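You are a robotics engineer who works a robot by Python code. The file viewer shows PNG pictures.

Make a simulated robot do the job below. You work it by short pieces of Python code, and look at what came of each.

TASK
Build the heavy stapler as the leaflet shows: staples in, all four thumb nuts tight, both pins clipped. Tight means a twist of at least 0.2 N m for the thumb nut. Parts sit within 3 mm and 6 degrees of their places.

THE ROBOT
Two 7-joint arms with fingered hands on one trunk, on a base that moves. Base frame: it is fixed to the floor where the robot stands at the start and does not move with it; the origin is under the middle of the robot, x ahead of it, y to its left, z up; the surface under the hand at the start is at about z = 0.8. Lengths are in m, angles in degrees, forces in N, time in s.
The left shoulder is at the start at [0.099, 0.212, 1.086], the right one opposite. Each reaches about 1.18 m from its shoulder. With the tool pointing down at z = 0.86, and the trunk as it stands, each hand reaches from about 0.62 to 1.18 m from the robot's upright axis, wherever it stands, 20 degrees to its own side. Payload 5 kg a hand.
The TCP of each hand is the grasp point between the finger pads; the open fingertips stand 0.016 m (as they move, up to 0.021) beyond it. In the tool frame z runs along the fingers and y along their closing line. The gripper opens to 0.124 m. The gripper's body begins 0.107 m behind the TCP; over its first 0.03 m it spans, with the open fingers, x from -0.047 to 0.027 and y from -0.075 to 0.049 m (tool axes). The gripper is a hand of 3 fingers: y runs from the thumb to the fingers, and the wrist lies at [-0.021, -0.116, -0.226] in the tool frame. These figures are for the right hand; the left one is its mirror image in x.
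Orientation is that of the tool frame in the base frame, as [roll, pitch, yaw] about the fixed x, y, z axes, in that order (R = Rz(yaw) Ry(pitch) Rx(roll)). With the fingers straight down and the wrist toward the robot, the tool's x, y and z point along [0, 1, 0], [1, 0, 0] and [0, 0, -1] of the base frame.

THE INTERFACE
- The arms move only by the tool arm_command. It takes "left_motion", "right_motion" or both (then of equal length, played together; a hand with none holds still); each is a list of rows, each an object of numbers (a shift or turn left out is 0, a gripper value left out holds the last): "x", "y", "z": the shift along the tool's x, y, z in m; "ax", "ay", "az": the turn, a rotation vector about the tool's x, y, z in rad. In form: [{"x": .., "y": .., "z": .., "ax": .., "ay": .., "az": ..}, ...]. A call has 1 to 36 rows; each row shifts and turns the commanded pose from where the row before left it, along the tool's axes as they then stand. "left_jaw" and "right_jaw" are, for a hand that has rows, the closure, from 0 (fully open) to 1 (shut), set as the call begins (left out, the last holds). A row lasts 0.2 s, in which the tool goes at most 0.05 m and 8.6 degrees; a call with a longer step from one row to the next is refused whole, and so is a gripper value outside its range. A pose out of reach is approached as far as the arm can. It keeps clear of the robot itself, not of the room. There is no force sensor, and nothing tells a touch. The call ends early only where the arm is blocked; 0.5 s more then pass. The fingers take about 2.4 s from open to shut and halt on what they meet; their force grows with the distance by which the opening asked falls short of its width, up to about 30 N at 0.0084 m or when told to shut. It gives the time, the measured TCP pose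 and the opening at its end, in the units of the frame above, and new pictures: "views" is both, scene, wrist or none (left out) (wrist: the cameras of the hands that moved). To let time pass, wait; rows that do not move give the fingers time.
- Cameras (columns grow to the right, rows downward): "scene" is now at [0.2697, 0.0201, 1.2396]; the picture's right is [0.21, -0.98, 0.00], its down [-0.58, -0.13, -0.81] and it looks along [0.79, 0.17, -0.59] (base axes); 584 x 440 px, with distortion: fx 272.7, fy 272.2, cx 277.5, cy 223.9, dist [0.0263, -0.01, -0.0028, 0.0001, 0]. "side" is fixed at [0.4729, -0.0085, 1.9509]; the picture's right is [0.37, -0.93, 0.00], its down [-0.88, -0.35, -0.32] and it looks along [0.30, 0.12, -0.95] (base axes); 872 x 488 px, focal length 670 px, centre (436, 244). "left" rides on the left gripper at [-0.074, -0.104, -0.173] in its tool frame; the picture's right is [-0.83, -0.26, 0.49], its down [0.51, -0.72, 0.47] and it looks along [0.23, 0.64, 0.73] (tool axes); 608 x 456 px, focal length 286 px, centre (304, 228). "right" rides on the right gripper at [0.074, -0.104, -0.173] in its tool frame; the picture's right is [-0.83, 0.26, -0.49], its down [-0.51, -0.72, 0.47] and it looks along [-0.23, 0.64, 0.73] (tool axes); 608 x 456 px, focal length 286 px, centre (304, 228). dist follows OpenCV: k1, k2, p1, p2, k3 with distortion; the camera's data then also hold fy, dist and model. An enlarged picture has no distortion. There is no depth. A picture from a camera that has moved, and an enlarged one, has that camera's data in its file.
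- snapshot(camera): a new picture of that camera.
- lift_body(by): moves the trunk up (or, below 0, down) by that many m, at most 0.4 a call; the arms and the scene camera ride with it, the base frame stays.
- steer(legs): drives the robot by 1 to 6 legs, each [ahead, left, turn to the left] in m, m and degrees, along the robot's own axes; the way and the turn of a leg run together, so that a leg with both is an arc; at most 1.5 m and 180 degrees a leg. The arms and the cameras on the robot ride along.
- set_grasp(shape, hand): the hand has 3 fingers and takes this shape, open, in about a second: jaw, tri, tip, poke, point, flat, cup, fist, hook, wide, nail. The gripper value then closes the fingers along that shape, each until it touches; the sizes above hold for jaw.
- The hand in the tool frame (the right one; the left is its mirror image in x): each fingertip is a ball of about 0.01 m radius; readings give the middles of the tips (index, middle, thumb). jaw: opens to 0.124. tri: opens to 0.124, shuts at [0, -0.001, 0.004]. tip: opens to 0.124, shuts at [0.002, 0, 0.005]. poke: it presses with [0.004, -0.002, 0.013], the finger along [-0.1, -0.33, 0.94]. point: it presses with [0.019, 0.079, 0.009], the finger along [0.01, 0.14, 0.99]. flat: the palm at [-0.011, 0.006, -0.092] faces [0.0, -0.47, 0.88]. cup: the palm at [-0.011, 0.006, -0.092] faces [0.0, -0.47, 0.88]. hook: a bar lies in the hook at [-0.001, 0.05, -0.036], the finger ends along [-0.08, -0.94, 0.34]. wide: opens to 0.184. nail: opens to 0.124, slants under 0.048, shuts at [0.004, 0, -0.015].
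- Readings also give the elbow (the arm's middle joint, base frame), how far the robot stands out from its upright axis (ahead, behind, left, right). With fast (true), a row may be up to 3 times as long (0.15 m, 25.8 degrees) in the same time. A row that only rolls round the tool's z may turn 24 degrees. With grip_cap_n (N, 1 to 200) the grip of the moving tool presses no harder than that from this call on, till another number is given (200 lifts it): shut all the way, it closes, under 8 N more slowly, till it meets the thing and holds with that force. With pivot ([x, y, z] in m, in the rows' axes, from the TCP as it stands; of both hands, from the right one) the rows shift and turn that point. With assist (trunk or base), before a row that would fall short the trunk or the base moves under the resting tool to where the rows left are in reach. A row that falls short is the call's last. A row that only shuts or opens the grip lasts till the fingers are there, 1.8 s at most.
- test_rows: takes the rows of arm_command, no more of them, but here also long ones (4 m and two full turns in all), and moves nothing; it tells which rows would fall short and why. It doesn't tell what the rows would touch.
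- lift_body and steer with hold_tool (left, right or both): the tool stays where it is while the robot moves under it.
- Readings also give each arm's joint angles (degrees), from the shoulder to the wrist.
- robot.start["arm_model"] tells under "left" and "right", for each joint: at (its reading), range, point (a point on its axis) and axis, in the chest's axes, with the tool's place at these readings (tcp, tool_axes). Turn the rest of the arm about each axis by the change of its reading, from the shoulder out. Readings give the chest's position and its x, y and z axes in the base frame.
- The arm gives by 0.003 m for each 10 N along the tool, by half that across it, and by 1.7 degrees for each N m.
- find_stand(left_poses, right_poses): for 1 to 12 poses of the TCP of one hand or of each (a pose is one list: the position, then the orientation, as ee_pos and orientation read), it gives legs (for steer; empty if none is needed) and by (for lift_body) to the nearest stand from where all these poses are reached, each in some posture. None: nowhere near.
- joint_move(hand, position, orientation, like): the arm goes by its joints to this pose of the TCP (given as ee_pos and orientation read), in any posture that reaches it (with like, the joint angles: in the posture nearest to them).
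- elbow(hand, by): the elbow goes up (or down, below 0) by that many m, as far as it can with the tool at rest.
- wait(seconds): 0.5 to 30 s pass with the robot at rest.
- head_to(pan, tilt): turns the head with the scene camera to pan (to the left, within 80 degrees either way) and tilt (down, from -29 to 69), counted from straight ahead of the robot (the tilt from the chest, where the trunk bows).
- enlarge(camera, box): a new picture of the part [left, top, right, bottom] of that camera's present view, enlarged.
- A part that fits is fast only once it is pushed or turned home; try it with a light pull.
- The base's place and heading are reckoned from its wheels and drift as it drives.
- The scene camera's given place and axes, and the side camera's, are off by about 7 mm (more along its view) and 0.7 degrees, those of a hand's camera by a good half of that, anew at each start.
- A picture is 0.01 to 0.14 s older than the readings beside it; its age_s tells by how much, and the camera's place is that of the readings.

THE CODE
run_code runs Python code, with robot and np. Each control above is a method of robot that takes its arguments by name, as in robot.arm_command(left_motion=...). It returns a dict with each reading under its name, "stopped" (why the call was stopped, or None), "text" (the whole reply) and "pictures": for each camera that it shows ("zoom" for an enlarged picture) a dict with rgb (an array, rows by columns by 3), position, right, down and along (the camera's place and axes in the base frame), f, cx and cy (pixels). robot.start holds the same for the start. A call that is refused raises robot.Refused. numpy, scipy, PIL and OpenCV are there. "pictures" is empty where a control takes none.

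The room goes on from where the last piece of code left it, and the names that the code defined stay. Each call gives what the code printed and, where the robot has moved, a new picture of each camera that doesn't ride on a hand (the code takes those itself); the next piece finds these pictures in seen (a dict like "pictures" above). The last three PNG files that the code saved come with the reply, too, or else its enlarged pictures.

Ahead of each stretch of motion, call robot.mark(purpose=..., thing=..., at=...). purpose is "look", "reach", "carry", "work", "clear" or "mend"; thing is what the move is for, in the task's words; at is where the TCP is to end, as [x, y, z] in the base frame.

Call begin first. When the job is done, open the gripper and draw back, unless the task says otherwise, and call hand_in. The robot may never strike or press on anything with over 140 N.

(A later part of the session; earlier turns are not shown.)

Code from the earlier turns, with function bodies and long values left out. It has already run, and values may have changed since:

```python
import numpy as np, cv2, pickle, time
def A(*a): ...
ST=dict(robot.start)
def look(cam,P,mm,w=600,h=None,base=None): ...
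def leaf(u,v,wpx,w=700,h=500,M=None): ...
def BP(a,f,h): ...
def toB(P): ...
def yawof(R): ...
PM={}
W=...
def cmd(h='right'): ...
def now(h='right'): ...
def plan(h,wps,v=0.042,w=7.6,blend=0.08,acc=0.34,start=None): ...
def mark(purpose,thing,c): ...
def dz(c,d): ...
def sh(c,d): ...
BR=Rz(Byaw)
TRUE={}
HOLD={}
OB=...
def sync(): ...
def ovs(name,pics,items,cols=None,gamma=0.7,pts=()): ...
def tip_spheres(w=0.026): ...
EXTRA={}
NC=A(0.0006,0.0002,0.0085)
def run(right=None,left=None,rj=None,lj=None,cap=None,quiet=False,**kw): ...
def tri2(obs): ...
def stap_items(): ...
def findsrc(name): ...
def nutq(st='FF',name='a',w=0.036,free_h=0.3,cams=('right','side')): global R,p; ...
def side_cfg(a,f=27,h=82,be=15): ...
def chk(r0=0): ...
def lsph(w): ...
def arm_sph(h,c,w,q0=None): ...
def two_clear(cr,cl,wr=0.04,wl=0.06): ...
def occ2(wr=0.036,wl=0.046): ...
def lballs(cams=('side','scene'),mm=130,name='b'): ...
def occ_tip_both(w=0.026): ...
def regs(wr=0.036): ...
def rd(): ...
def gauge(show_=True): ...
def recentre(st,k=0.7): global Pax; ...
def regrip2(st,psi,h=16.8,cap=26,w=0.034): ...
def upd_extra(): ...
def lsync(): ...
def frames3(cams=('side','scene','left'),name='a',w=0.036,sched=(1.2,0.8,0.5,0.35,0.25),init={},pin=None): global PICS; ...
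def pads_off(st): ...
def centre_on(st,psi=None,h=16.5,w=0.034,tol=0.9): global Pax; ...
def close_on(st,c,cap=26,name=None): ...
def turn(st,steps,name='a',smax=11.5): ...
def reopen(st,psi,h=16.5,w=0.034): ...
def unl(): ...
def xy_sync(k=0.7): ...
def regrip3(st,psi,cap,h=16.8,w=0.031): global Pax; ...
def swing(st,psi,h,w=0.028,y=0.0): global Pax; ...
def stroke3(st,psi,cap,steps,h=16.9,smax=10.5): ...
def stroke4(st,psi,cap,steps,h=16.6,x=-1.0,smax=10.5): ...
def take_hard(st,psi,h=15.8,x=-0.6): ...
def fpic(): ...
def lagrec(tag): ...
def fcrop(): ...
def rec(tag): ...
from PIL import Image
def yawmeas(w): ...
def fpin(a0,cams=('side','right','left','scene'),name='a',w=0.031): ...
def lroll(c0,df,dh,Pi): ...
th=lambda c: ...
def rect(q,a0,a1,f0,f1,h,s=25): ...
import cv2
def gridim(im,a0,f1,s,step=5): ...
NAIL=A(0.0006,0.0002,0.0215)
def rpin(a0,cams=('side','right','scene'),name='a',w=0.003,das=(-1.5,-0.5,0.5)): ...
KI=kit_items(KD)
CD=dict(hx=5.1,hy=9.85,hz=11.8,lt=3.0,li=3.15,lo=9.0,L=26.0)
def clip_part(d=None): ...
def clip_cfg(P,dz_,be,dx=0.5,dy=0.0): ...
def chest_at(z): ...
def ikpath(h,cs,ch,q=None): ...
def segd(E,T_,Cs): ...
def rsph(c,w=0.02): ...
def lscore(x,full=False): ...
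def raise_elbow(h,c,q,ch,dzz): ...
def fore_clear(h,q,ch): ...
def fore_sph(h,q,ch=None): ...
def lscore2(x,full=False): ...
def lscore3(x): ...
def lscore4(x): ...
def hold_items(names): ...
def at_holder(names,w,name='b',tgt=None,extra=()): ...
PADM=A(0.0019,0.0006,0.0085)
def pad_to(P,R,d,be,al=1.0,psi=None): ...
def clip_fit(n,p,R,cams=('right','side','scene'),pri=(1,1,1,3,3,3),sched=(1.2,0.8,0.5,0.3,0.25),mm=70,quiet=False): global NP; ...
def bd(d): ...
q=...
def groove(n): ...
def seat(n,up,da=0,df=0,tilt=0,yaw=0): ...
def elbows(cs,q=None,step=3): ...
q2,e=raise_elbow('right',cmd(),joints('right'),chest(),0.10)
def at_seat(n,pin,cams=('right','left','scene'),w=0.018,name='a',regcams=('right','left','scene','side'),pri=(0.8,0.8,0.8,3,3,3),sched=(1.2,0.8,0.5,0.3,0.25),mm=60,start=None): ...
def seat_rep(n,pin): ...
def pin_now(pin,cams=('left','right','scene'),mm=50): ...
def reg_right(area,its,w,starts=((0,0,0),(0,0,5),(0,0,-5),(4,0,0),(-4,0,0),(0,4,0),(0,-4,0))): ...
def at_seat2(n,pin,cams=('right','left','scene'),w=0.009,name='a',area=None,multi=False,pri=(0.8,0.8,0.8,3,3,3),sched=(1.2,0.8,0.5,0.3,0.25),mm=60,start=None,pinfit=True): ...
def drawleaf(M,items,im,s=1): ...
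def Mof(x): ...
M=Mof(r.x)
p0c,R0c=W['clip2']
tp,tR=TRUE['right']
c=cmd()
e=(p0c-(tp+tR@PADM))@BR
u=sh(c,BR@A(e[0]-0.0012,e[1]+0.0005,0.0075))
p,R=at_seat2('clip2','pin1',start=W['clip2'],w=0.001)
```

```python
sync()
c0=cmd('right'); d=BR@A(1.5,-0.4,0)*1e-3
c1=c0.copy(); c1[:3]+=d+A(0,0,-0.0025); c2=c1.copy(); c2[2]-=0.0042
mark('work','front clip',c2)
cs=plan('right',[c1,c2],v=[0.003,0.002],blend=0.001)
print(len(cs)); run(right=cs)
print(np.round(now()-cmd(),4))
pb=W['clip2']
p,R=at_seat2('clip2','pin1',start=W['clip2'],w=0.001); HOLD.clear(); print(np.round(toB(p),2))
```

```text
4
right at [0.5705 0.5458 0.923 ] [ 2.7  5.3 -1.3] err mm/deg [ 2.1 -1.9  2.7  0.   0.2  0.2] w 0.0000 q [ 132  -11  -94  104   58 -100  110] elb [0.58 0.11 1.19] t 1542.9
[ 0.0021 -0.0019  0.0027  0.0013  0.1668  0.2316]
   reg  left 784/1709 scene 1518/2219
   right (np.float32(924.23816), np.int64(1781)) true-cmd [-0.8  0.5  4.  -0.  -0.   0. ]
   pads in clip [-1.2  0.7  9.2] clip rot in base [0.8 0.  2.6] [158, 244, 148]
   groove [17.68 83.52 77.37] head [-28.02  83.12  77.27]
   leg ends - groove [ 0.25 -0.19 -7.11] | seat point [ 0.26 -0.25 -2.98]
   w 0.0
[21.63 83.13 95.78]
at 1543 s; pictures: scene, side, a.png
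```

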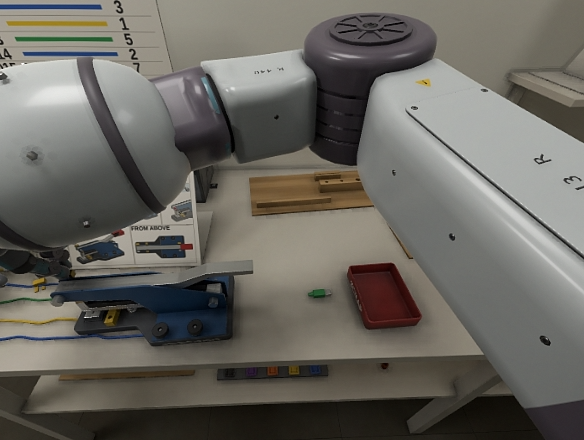

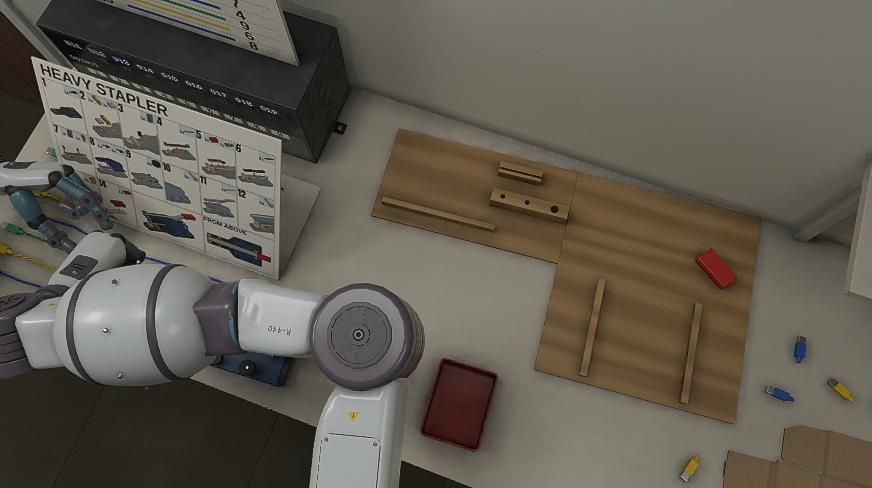

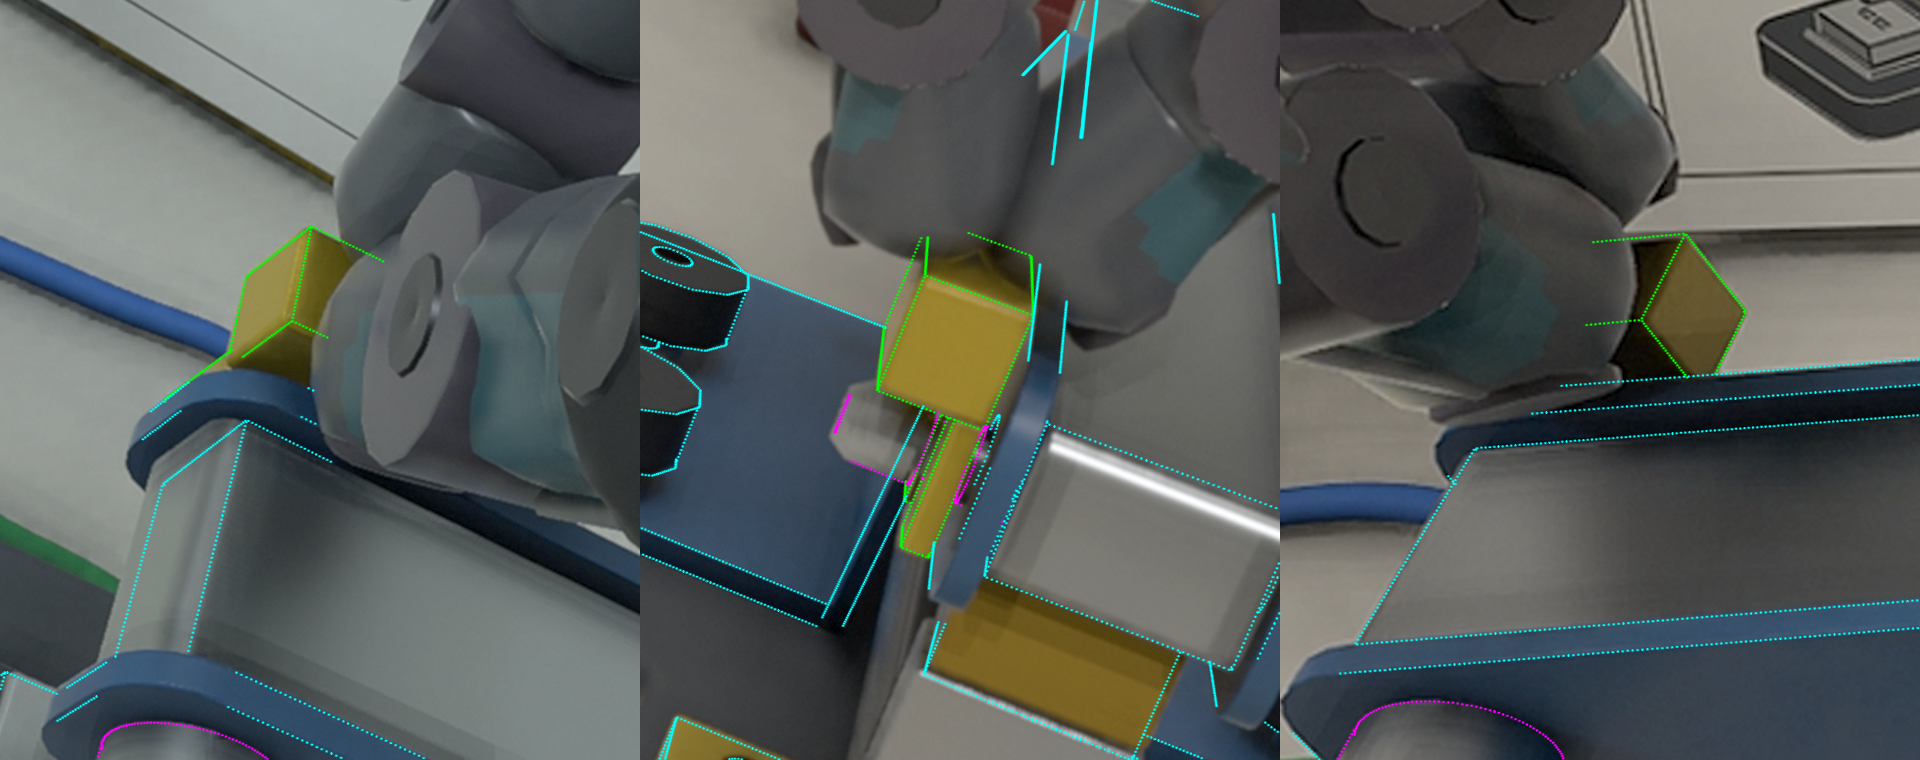

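```python
print(findsrc('tip_spheres')); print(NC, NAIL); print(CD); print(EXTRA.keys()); print(findsrc('stap_items')); print(findsrc('lsph'))
tp,tR=TRUE['right']
for t,r,n in tip_spheres(0.0): print(n, np.round(toB(tp+tR@t),1), round(r*1e3,1))
V=PM['pin'][0] if isinstance(PM['pin'],(list,tuple)) else None
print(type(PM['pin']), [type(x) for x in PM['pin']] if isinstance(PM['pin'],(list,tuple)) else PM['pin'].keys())
q=look('left',BP(14,83,92),45,1000,800); q2=look('scene',BP(10,83,92),45,900,800)
ovs('a',[q,q2],[],cols=2)
```

```text
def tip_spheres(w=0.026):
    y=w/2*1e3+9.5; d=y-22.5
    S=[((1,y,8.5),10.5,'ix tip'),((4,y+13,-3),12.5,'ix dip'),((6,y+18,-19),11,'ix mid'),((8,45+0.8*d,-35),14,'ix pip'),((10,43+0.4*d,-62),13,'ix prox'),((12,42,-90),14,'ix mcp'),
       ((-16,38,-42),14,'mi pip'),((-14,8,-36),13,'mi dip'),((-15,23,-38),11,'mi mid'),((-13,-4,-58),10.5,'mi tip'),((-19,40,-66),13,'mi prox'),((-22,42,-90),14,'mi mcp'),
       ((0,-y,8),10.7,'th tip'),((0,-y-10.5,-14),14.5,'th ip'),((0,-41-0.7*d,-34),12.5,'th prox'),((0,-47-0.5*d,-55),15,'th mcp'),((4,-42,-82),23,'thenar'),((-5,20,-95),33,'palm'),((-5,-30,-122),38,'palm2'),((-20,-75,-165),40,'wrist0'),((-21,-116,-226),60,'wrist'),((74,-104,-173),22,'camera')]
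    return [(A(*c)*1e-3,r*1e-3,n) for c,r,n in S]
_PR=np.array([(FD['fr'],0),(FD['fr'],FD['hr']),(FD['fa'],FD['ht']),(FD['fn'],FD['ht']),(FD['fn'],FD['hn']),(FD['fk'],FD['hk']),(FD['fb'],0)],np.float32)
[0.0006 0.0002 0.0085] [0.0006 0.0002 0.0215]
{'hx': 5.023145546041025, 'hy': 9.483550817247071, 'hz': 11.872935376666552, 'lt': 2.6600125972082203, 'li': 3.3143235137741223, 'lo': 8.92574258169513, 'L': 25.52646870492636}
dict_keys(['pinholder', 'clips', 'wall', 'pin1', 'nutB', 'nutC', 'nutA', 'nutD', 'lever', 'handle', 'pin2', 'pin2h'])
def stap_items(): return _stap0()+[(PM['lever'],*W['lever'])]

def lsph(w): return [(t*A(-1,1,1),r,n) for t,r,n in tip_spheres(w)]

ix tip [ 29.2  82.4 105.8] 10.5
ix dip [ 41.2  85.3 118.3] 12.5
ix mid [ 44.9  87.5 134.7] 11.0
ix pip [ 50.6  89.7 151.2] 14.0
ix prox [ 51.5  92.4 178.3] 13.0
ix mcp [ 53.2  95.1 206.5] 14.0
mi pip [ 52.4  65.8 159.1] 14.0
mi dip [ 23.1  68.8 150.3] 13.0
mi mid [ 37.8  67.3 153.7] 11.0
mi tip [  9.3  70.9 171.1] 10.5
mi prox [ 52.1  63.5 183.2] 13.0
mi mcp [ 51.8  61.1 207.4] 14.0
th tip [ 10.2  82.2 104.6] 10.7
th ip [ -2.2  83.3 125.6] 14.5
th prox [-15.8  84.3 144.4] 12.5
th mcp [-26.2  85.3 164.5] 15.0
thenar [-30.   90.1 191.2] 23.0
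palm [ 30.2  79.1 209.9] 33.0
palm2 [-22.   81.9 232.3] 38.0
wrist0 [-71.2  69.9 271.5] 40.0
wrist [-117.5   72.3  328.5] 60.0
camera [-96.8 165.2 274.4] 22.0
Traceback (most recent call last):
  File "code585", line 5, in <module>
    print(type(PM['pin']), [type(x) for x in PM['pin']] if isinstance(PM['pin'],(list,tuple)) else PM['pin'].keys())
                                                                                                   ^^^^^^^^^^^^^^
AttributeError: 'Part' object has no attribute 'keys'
at 1543 s; pictures: none, as the robot has not moved
```

```python
print(vars(PM['pin']).keys())
def verts(n):
    P=PM[n]
    for k in ('V','v','verts'):
        if hasattr(P,k): return getattr(P,k)
Vp=verts('pin'); print(None if Vp is None else (np.round(Vp.min(0)*1e3,1),np.round(Vp.max(0)*1e3,1)))
Vl=verts('lever'); 
if Vl is not None:
    X=np.array([toB(W['lever'][0]+W['lever'][1]@v) for v in Vl]); print(np.round(X[X[:,1]>40],1)[:40])
q=look('left',BP(14,83,90),45,950,800); q2=look('scene',BP(10,83,92),45,950,800)
ovs('a',[q,q2],[],cols=2)
```

```text
dict_keys(['L', 'S', 'C'])
None
at 1543 s; pictures: a.png
```

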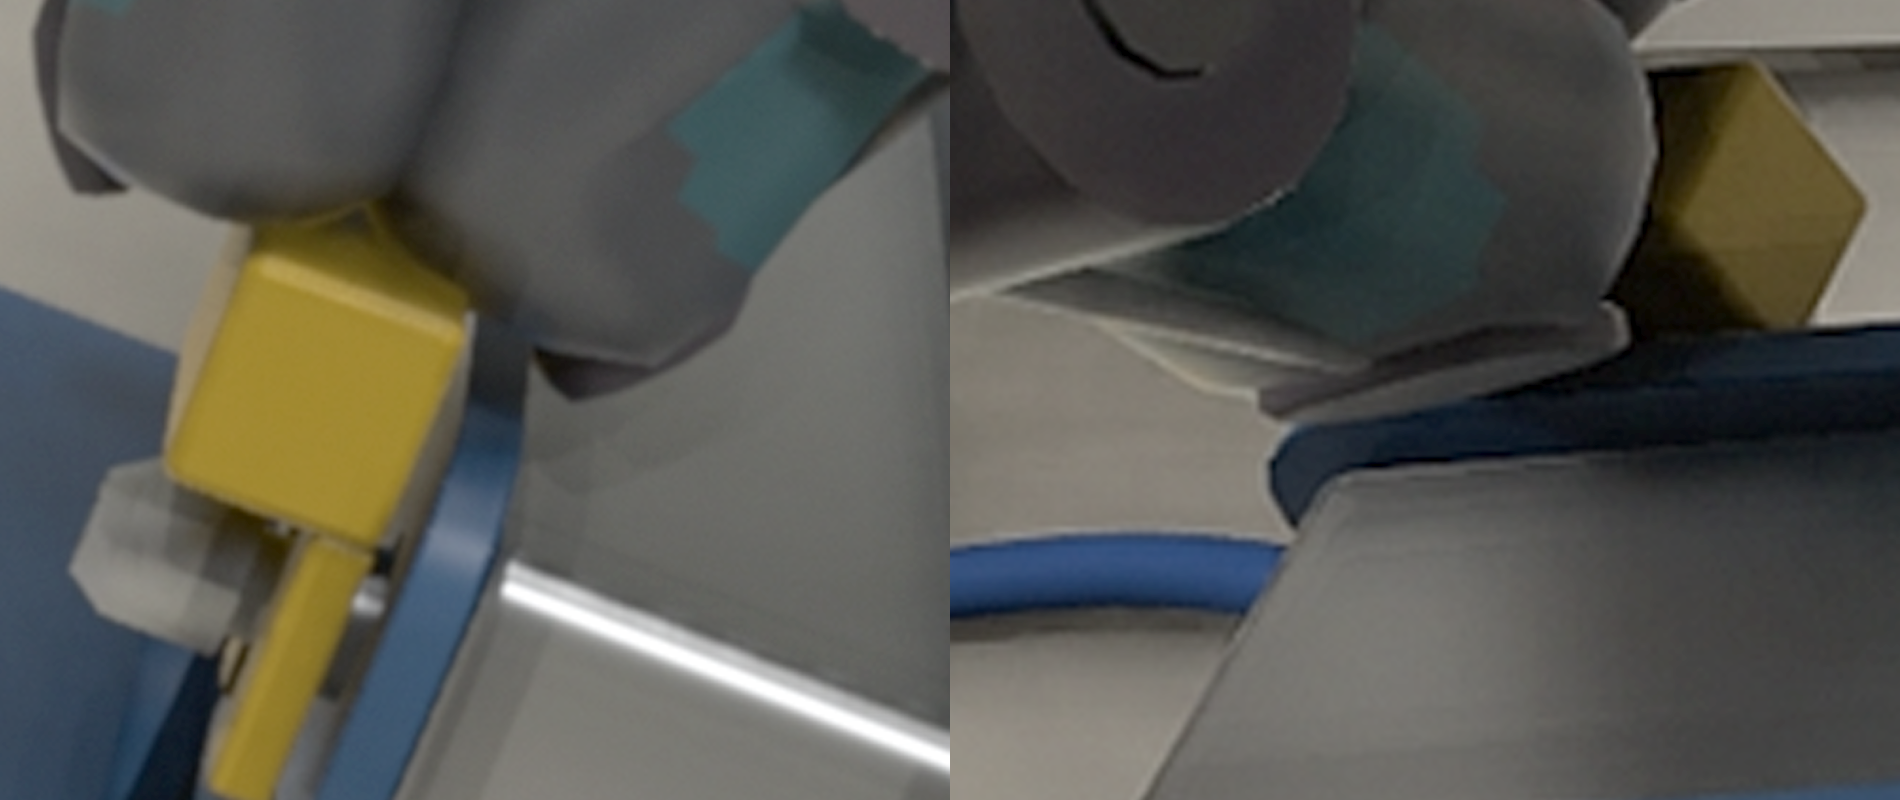

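```python
c1=cmd('right').copy(); c1[:3]+=BR@A(0.8,0,0)*1e-3+A(0,0,-0.003)
mark('work','front clip',c1)
run(right=plan('right',[c1],v=0.0015))
p,R=at_seat2('clip2','pin1',start=W['clip2'],w=0.001,name=None); HOLD.clear(); print(np.round(toB(p),2))
q=look('left',BP(14,83,90),45,950,800); q2=look('scene',BP(10,83,92),45,950,800)
ovs('a',[q,q2],[],cols=2)
```

```text
right at [0.5706 0.5458 0.9225] [ 2.7  5.4 -1.3] err mm/deg [ 1.4 -2.   5.2  0.   0.3  0.2] w 0.0000 q [ 132  -11  -94  104   58 -100  110] elb [0.58 0.11 1.19] t 1543.6
   reg  left 738/1709 scene 1530/2214
   right (np.float32(905.6556), np.int64(1779)) true-cmd [-1.6  0.5  6.5  0.   0.   0.1]
   pads in clip [-1.3  0.8  8.7] clip rot in base [0.8 0.  2.5] [149, 250, 156]
   groove [17.68 83.53 77.31] head [-28.02  83.12  77.31]
   leg ends - groove [ 0.32 -0.21 -7.07] | seat point [ 0.33 -0.26 -2.94]
   w 0.0
[21.72 83.13 95.76]
at 1544 s; pictures: scene, side, a.png
```

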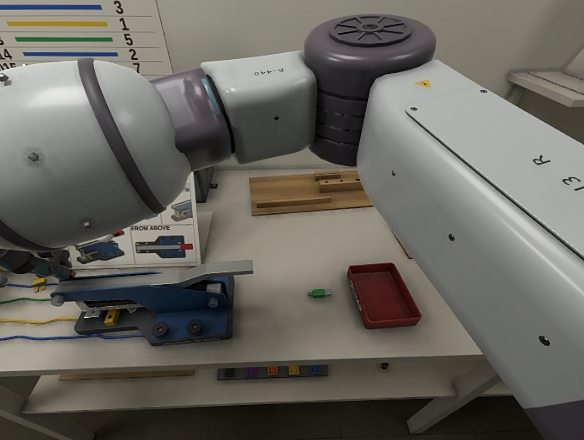

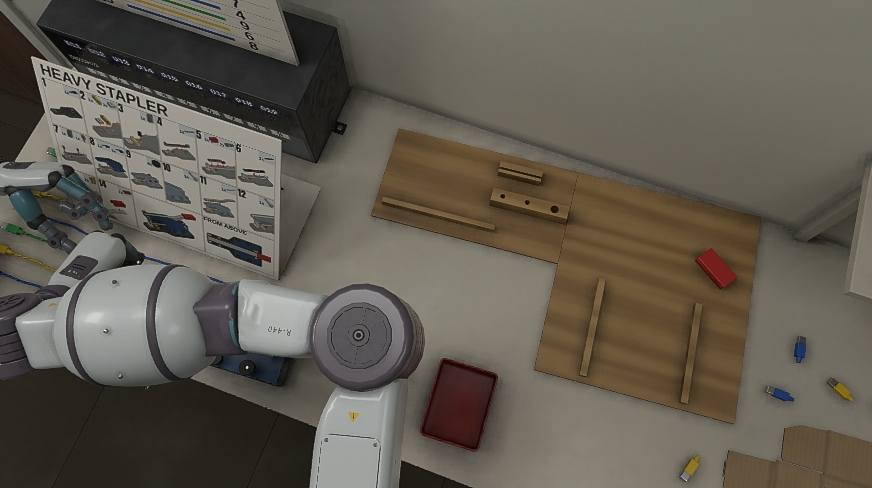

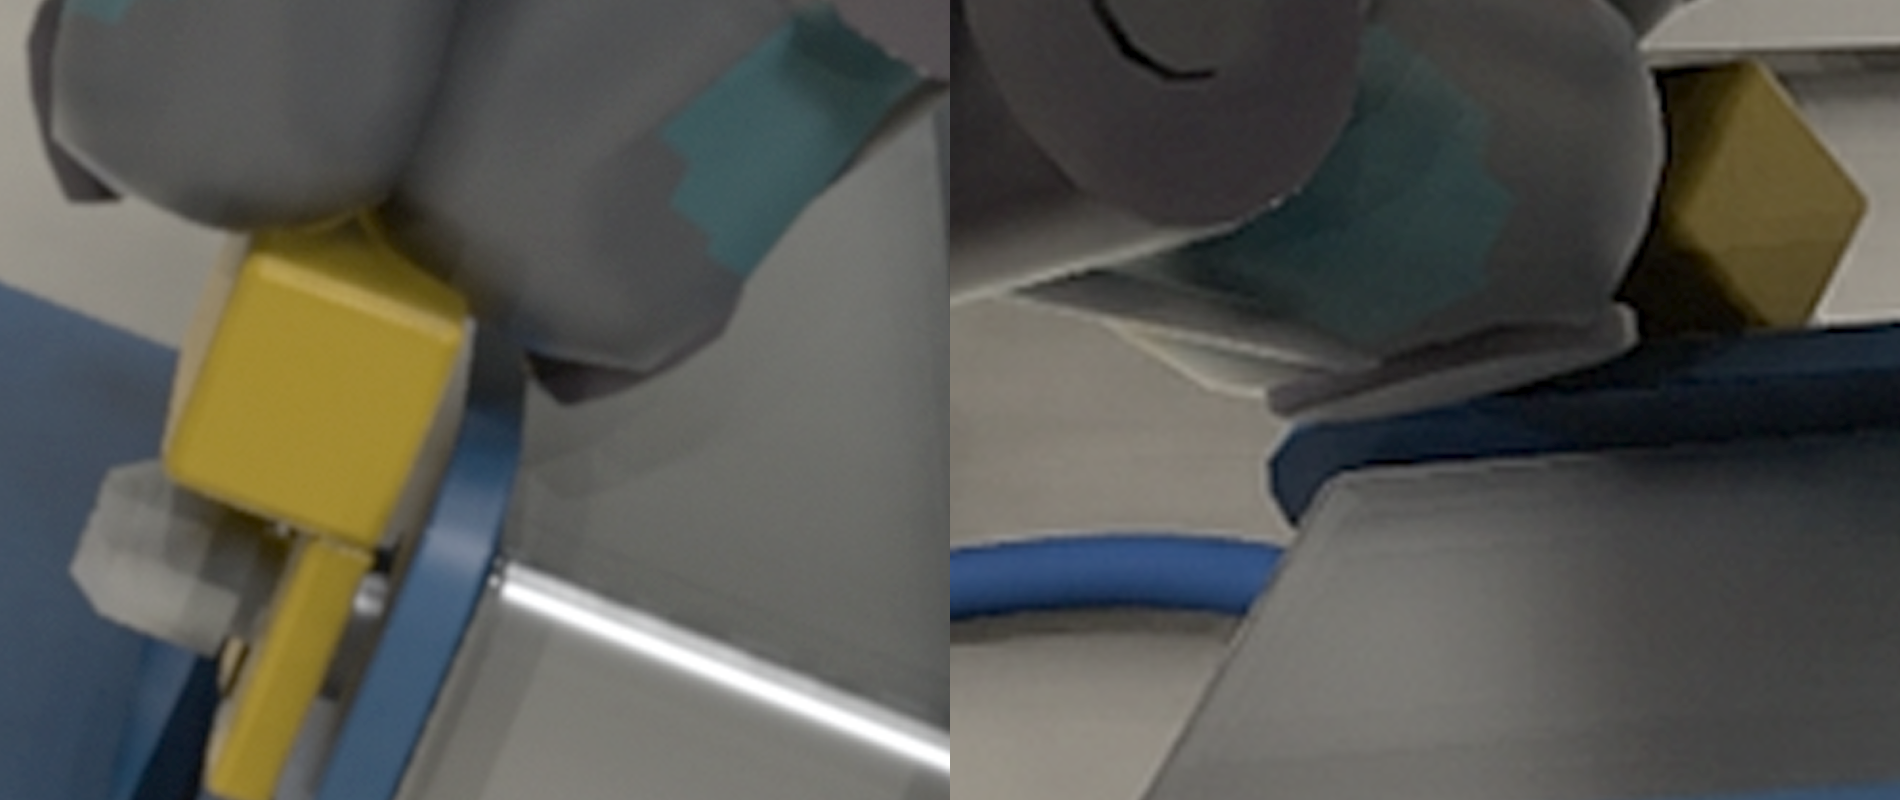

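```python
print(findsrc('leaf')); print(PM['pin'].C)
import linecache
ks=sorted([k for k in linecache.cache if k.startswith('code')],key=lambda s:int(s[4:]))
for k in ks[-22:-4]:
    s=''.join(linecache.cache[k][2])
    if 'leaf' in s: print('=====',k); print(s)
```

```text
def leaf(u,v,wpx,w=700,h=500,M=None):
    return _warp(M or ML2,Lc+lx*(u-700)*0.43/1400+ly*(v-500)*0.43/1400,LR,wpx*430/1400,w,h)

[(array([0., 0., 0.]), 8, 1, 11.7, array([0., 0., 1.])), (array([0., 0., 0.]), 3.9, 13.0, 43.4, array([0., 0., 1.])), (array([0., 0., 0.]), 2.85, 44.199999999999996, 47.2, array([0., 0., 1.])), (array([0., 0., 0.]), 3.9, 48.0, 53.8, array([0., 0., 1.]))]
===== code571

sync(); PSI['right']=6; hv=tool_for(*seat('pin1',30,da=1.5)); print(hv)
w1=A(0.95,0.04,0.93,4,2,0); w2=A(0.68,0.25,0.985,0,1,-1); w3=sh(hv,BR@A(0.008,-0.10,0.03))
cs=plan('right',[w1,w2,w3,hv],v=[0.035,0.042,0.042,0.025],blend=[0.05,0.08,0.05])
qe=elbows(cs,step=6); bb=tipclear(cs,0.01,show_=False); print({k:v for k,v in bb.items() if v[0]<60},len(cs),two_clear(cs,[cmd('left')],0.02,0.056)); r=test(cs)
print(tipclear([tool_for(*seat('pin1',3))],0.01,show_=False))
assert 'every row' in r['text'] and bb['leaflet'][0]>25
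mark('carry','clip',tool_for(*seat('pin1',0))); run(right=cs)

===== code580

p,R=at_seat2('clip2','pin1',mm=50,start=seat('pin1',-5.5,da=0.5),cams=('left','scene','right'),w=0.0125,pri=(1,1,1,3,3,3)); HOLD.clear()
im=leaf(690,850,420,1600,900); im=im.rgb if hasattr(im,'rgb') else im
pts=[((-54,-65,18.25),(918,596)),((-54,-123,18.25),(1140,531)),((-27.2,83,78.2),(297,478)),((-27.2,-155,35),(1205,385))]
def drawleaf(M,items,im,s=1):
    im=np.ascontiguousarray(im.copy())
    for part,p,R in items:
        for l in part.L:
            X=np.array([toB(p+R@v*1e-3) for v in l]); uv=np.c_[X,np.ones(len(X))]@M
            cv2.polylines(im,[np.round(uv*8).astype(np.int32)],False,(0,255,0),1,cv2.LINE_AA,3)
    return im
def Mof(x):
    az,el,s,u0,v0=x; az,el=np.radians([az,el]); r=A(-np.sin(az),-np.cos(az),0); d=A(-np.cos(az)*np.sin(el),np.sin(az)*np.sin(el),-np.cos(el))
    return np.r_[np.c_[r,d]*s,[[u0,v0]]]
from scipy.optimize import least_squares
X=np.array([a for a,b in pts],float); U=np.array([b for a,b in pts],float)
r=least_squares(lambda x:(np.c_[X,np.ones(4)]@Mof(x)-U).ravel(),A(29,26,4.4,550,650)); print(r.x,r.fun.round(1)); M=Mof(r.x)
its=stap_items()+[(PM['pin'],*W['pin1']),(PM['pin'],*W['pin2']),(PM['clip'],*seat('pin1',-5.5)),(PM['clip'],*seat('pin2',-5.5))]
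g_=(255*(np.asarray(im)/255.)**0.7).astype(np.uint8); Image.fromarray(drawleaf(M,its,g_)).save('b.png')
at 1544 s; pictures: none, as the robot has not moved
```

```python
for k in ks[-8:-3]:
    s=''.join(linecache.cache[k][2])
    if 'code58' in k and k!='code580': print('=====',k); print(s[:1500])
im=leaf(690,850,420,1600,900); im=im.rgb if hasattr(im,'rgb') else im
its=stap_items()+[(PM['pin'],*W['pin1']),(PM['pin'],*W['pin2']),(PM['clip'],*W['clip2']),(PM['clip'],*seat('pin2',-3.0))]
g_=(255*(np.asarray(im)/255.)**0.7).astype(np.uint8); o=drawleaf(M,its,g_)
a_=np.hstack([g_[150:450,50:400],o[150:450,50:400]]); Image.fromarray(cv2.resize(a_,None,fx=2.6,fy=2.6,interpolation=cv2.INTER_CUBIC)).save('a.png')
im=leaf(150,840,260,1100,800); im=im.rgb if hasattr(im,'rgb') else im; Image.fromarray(np.asarray(im)).save('b.png')
```

```text
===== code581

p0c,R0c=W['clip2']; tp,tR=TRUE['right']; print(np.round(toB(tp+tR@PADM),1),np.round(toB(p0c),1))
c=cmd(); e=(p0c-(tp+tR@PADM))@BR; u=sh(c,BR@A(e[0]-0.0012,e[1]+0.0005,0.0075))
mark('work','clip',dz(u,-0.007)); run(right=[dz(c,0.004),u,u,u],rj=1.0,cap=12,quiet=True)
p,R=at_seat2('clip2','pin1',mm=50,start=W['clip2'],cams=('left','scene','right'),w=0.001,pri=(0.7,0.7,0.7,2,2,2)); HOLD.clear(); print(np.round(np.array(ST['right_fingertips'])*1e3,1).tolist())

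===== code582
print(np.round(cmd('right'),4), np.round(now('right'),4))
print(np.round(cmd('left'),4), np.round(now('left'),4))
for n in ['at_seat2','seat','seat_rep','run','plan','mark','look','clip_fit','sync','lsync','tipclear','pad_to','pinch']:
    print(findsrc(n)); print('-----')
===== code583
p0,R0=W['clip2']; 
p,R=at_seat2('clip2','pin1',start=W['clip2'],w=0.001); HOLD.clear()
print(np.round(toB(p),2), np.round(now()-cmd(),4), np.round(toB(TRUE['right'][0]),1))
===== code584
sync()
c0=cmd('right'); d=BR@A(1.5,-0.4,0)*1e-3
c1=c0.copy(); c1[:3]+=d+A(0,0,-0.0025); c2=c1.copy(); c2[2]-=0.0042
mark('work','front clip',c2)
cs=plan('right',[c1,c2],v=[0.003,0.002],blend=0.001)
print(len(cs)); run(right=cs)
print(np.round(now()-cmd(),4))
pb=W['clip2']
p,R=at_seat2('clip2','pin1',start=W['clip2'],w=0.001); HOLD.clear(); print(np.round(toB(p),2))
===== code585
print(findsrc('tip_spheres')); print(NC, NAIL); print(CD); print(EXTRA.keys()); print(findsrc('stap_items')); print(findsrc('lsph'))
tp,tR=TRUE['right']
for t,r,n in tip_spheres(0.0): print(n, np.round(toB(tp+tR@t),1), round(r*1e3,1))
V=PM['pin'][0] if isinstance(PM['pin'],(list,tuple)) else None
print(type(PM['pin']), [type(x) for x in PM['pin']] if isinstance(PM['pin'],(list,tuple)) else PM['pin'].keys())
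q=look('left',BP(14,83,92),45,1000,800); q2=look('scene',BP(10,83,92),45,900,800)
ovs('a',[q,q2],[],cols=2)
at 1544 s; pictures: a.png, b.png
```

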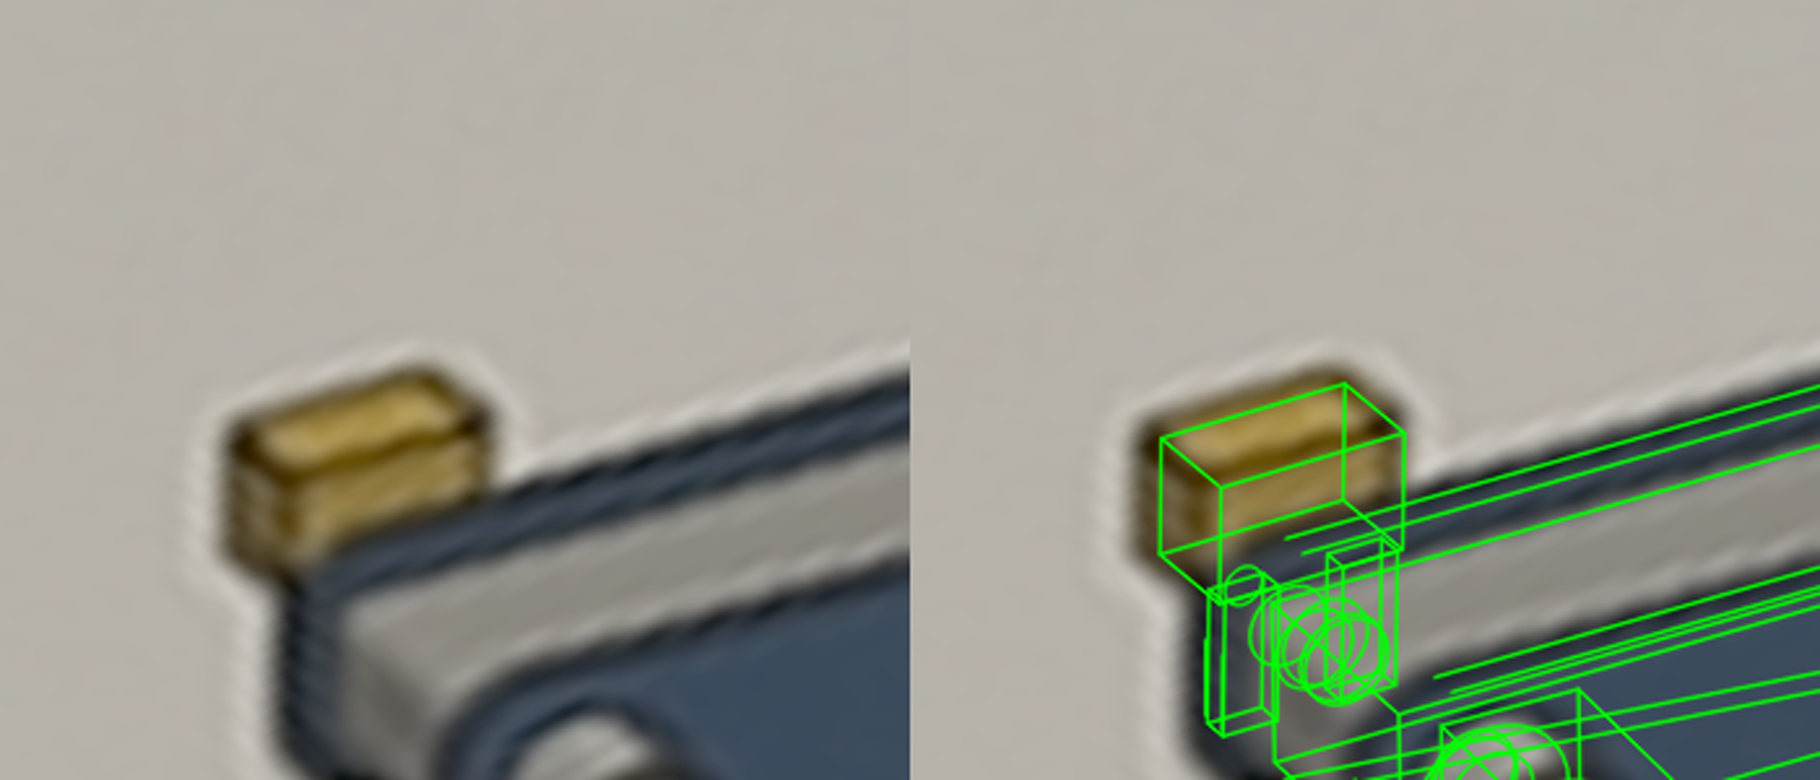

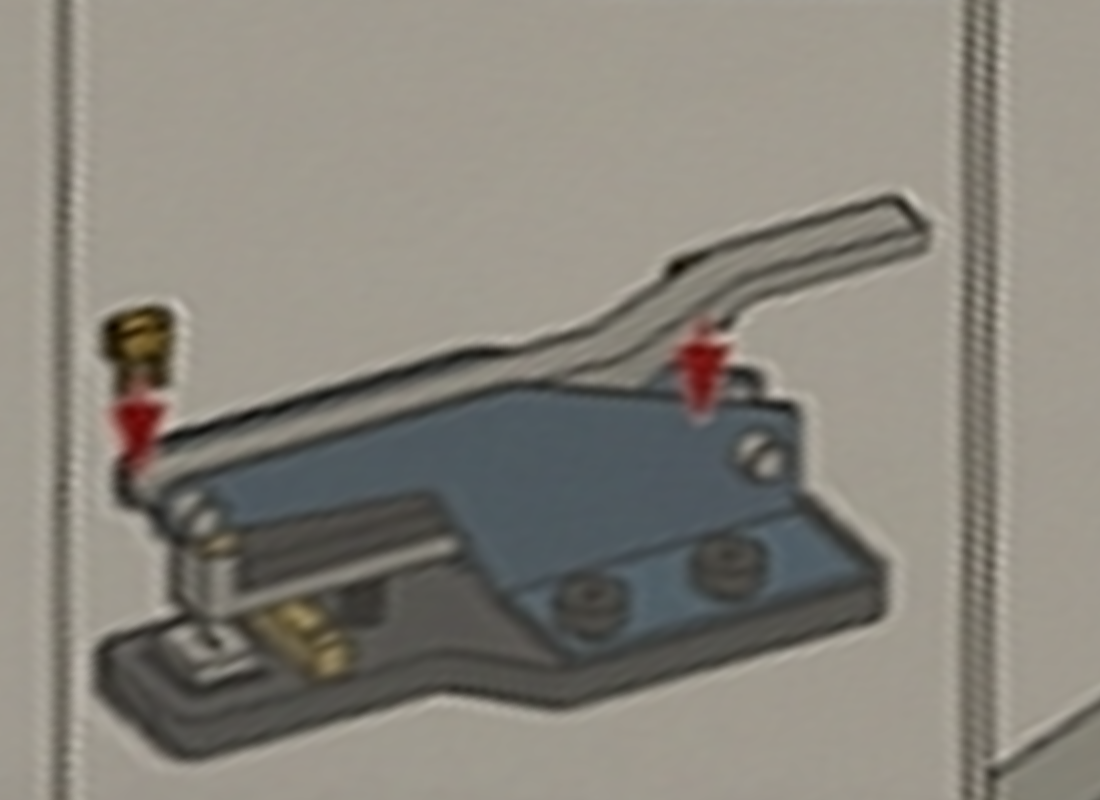

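```python
for n in ['ik','ikpath','elbows','clear','two_clear','fore_clear','test','raise_elbow','lballs','balls','register','reg_right','occ_tip','_run0','jaw_for','shape','take','held','tool_for','boxpart','fit']:
    try: print(findsrc(n)); print('-----')
    except Exception as e: print(n,e)
for i,(part,p,R) in enumerate(KI):
    X=np.vstack(part.L); print(i,np.round(p,4),round(yawof(R),1),np.round(X.min(0),1),np.round(X.max(0),1))
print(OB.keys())
```

```text
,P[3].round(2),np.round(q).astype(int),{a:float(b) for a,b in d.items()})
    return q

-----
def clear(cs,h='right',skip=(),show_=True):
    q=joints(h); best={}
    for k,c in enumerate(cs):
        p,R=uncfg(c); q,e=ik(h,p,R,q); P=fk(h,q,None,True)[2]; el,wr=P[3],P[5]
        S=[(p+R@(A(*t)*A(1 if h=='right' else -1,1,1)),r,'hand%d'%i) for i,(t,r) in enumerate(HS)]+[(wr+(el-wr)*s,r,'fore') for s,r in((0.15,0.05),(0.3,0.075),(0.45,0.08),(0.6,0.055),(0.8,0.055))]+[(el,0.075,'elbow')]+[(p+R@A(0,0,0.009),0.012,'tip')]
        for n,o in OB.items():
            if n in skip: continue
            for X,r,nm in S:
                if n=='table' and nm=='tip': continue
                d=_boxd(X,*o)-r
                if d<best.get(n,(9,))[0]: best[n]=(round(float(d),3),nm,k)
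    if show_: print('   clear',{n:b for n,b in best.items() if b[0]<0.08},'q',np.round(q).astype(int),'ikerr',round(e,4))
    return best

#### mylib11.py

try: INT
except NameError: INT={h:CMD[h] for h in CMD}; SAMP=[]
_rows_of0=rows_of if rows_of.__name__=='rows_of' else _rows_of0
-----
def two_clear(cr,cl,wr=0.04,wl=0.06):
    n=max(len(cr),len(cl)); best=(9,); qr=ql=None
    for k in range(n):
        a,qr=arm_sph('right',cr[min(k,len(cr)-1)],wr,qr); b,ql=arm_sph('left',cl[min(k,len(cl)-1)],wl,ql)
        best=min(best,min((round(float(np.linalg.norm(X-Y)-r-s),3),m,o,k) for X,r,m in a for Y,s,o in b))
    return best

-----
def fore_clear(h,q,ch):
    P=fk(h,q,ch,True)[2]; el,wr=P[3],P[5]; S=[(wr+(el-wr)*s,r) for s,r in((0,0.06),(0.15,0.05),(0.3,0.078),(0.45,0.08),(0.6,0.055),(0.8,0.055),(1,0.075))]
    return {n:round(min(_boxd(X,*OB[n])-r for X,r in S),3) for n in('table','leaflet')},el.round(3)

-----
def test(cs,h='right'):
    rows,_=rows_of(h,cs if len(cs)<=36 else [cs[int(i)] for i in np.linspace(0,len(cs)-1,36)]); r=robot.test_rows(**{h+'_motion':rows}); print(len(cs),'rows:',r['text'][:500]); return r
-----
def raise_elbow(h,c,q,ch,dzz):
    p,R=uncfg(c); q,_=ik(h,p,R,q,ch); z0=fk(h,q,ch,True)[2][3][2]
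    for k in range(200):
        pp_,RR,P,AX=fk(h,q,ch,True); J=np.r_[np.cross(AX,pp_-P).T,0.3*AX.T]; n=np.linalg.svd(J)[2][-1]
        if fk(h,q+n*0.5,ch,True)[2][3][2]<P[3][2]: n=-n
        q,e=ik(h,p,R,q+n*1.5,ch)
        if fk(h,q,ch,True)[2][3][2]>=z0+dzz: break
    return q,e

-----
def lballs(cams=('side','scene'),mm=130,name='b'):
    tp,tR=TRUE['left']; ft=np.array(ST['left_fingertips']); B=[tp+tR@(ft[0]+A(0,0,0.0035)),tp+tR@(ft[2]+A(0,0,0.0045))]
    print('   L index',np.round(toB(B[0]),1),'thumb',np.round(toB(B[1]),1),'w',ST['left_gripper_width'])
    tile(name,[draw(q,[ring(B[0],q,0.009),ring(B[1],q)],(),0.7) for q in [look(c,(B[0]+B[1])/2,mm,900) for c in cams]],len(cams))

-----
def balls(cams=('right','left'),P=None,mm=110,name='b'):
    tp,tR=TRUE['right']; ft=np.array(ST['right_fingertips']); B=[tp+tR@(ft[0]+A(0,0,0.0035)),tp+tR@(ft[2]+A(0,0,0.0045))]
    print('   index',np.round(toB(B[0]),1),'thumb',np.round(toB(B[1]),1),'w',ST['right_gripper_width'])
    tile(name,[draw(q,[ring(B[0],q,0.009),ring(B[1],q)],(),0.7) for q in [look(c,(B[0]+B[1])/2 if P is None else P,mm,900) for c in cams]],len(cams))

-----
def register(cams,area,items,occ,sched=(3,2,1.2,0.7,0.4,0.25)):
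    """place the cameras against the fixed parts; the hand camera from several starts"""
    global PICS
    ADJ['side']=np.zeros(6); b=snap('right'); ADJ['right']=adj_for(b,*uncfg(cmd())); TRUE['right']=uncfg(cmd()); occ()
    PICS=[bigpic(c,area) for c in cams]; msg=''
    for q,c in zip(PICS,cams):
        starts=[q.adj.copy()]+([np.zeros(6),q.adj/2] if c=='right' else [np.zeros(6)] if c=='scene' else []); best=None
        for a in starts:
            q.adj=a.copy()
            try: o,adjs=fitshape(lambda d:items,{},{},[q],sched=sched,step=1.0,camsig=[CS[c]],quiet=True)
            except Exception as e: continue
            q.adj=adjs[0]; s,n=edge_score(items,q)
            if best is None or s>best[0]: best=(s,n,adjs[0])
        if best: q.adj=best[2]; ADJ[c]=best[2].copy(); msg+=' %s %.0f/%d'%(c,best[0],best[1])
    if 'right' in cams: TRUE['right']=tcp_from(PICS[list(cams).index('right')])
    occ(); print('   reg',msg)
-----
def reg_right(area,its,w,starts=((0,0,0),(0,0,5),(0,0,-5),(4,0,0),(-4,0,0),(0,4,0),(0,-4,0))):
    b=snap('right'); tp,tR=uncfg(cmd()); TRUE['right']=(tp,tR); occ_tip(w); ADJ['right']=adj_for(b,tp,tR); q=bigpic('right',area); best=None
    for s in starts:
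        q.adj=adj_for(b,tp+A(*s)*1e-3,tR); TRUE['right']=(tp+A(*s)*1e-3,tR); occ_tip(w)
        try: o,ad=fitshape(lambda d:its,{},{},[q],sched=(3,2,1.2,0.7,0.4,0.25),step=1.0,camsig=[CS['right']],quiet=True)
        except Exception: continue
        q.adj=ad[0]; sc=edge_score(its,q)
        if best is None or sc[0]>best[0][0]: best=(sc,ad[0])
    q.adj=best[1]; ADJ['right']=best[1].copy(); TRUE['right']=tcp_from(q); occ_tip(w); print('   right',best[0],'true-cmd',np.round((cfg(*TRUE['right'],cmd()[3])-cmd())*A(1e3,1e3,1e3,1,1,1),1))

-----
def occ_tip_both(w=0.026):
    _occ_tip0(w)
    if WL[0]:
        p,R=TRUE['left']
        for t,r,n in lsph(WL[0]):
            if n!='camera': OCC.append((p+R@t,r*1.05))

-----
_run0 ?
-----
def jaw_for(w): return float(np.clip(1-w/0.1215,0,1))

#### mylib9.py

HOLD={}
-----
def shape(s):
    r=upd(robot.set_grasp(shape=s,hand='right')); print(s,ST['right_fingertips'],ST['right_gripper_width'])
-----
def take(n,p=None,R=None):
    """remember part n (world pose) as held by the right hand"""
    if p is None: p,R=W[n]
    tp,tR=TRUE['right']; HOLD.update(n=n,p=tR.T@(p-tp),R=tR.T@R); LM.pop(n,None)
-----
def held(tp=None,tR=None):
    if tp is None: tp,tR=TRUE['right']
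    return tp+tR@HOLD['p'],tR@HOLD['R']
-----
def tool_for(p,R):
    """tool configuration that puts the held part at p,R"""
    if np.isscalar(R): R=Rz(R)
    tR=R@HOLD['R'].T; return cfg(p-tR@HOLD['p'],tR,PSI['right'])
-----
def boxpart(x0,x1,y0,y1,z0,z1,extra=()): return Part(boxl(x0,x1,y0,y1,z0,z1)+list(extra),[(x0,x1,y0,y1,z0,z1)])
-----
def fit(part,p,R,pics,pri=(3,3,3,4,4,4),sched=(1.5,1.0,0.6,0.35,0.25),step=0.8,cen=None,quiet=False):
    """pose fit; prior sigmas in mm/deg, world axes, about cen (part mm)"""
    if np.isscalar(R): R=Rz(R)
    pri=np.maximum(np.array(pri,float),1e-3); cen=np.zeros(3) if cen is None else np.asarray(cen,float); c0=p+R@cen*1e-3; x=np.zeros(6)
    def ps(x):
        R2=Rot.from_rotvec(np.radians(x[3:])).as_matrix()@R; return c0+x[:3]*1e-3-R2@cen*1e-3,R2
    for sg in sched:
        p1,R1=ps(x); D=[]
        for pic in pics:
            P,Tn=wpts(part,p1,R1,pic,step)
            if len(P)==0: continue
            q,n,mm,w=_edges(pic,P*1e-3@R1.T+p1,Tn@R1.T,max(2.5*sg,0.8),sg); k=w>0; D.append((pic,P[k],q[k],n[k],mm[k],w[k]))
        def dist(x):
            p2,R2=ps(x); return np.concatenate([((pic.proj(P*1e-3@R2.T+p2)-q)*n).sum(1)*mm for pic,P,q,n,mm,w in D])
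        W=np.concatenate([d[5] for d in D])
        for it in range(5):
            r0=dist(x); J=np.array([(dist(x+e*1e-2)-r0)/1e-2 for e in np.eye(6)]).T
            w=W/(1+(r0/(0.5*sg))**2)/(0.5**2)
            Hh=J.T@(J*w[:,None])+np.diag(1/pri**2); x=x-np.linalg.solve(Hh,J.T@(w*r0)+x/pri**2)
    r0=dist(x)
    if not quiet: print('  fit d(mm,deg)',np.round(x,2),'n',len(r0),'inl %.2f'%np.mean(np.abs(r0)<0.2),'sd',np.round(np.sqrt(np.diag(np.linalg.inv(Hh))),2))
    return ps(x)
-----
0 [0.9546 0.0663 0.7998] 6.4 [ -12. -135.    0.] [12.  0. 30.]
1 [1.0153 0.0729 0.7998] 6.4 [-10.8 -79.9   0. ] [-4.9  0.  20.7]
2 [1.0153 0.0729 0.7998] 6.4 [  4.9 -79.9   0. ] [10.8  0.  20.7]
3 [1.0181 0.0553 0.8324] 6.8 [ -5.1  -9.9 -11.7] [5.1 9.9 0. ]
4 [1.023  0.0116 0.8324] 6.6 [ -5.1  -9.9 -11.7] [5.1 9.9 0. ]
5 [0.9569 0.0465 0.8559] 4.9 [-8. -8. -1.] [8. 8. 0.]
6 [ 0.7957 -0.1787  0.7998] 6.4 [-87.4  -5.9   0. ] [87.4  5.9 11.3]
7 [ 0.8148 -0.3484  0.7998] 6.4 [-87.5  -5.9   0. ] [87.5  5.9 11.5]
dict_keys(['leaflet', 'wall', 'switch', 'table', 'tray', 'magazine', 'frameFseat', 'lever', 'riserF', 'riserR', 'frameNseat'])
at 1544 s; pictures: none, as the robot has not moved
```

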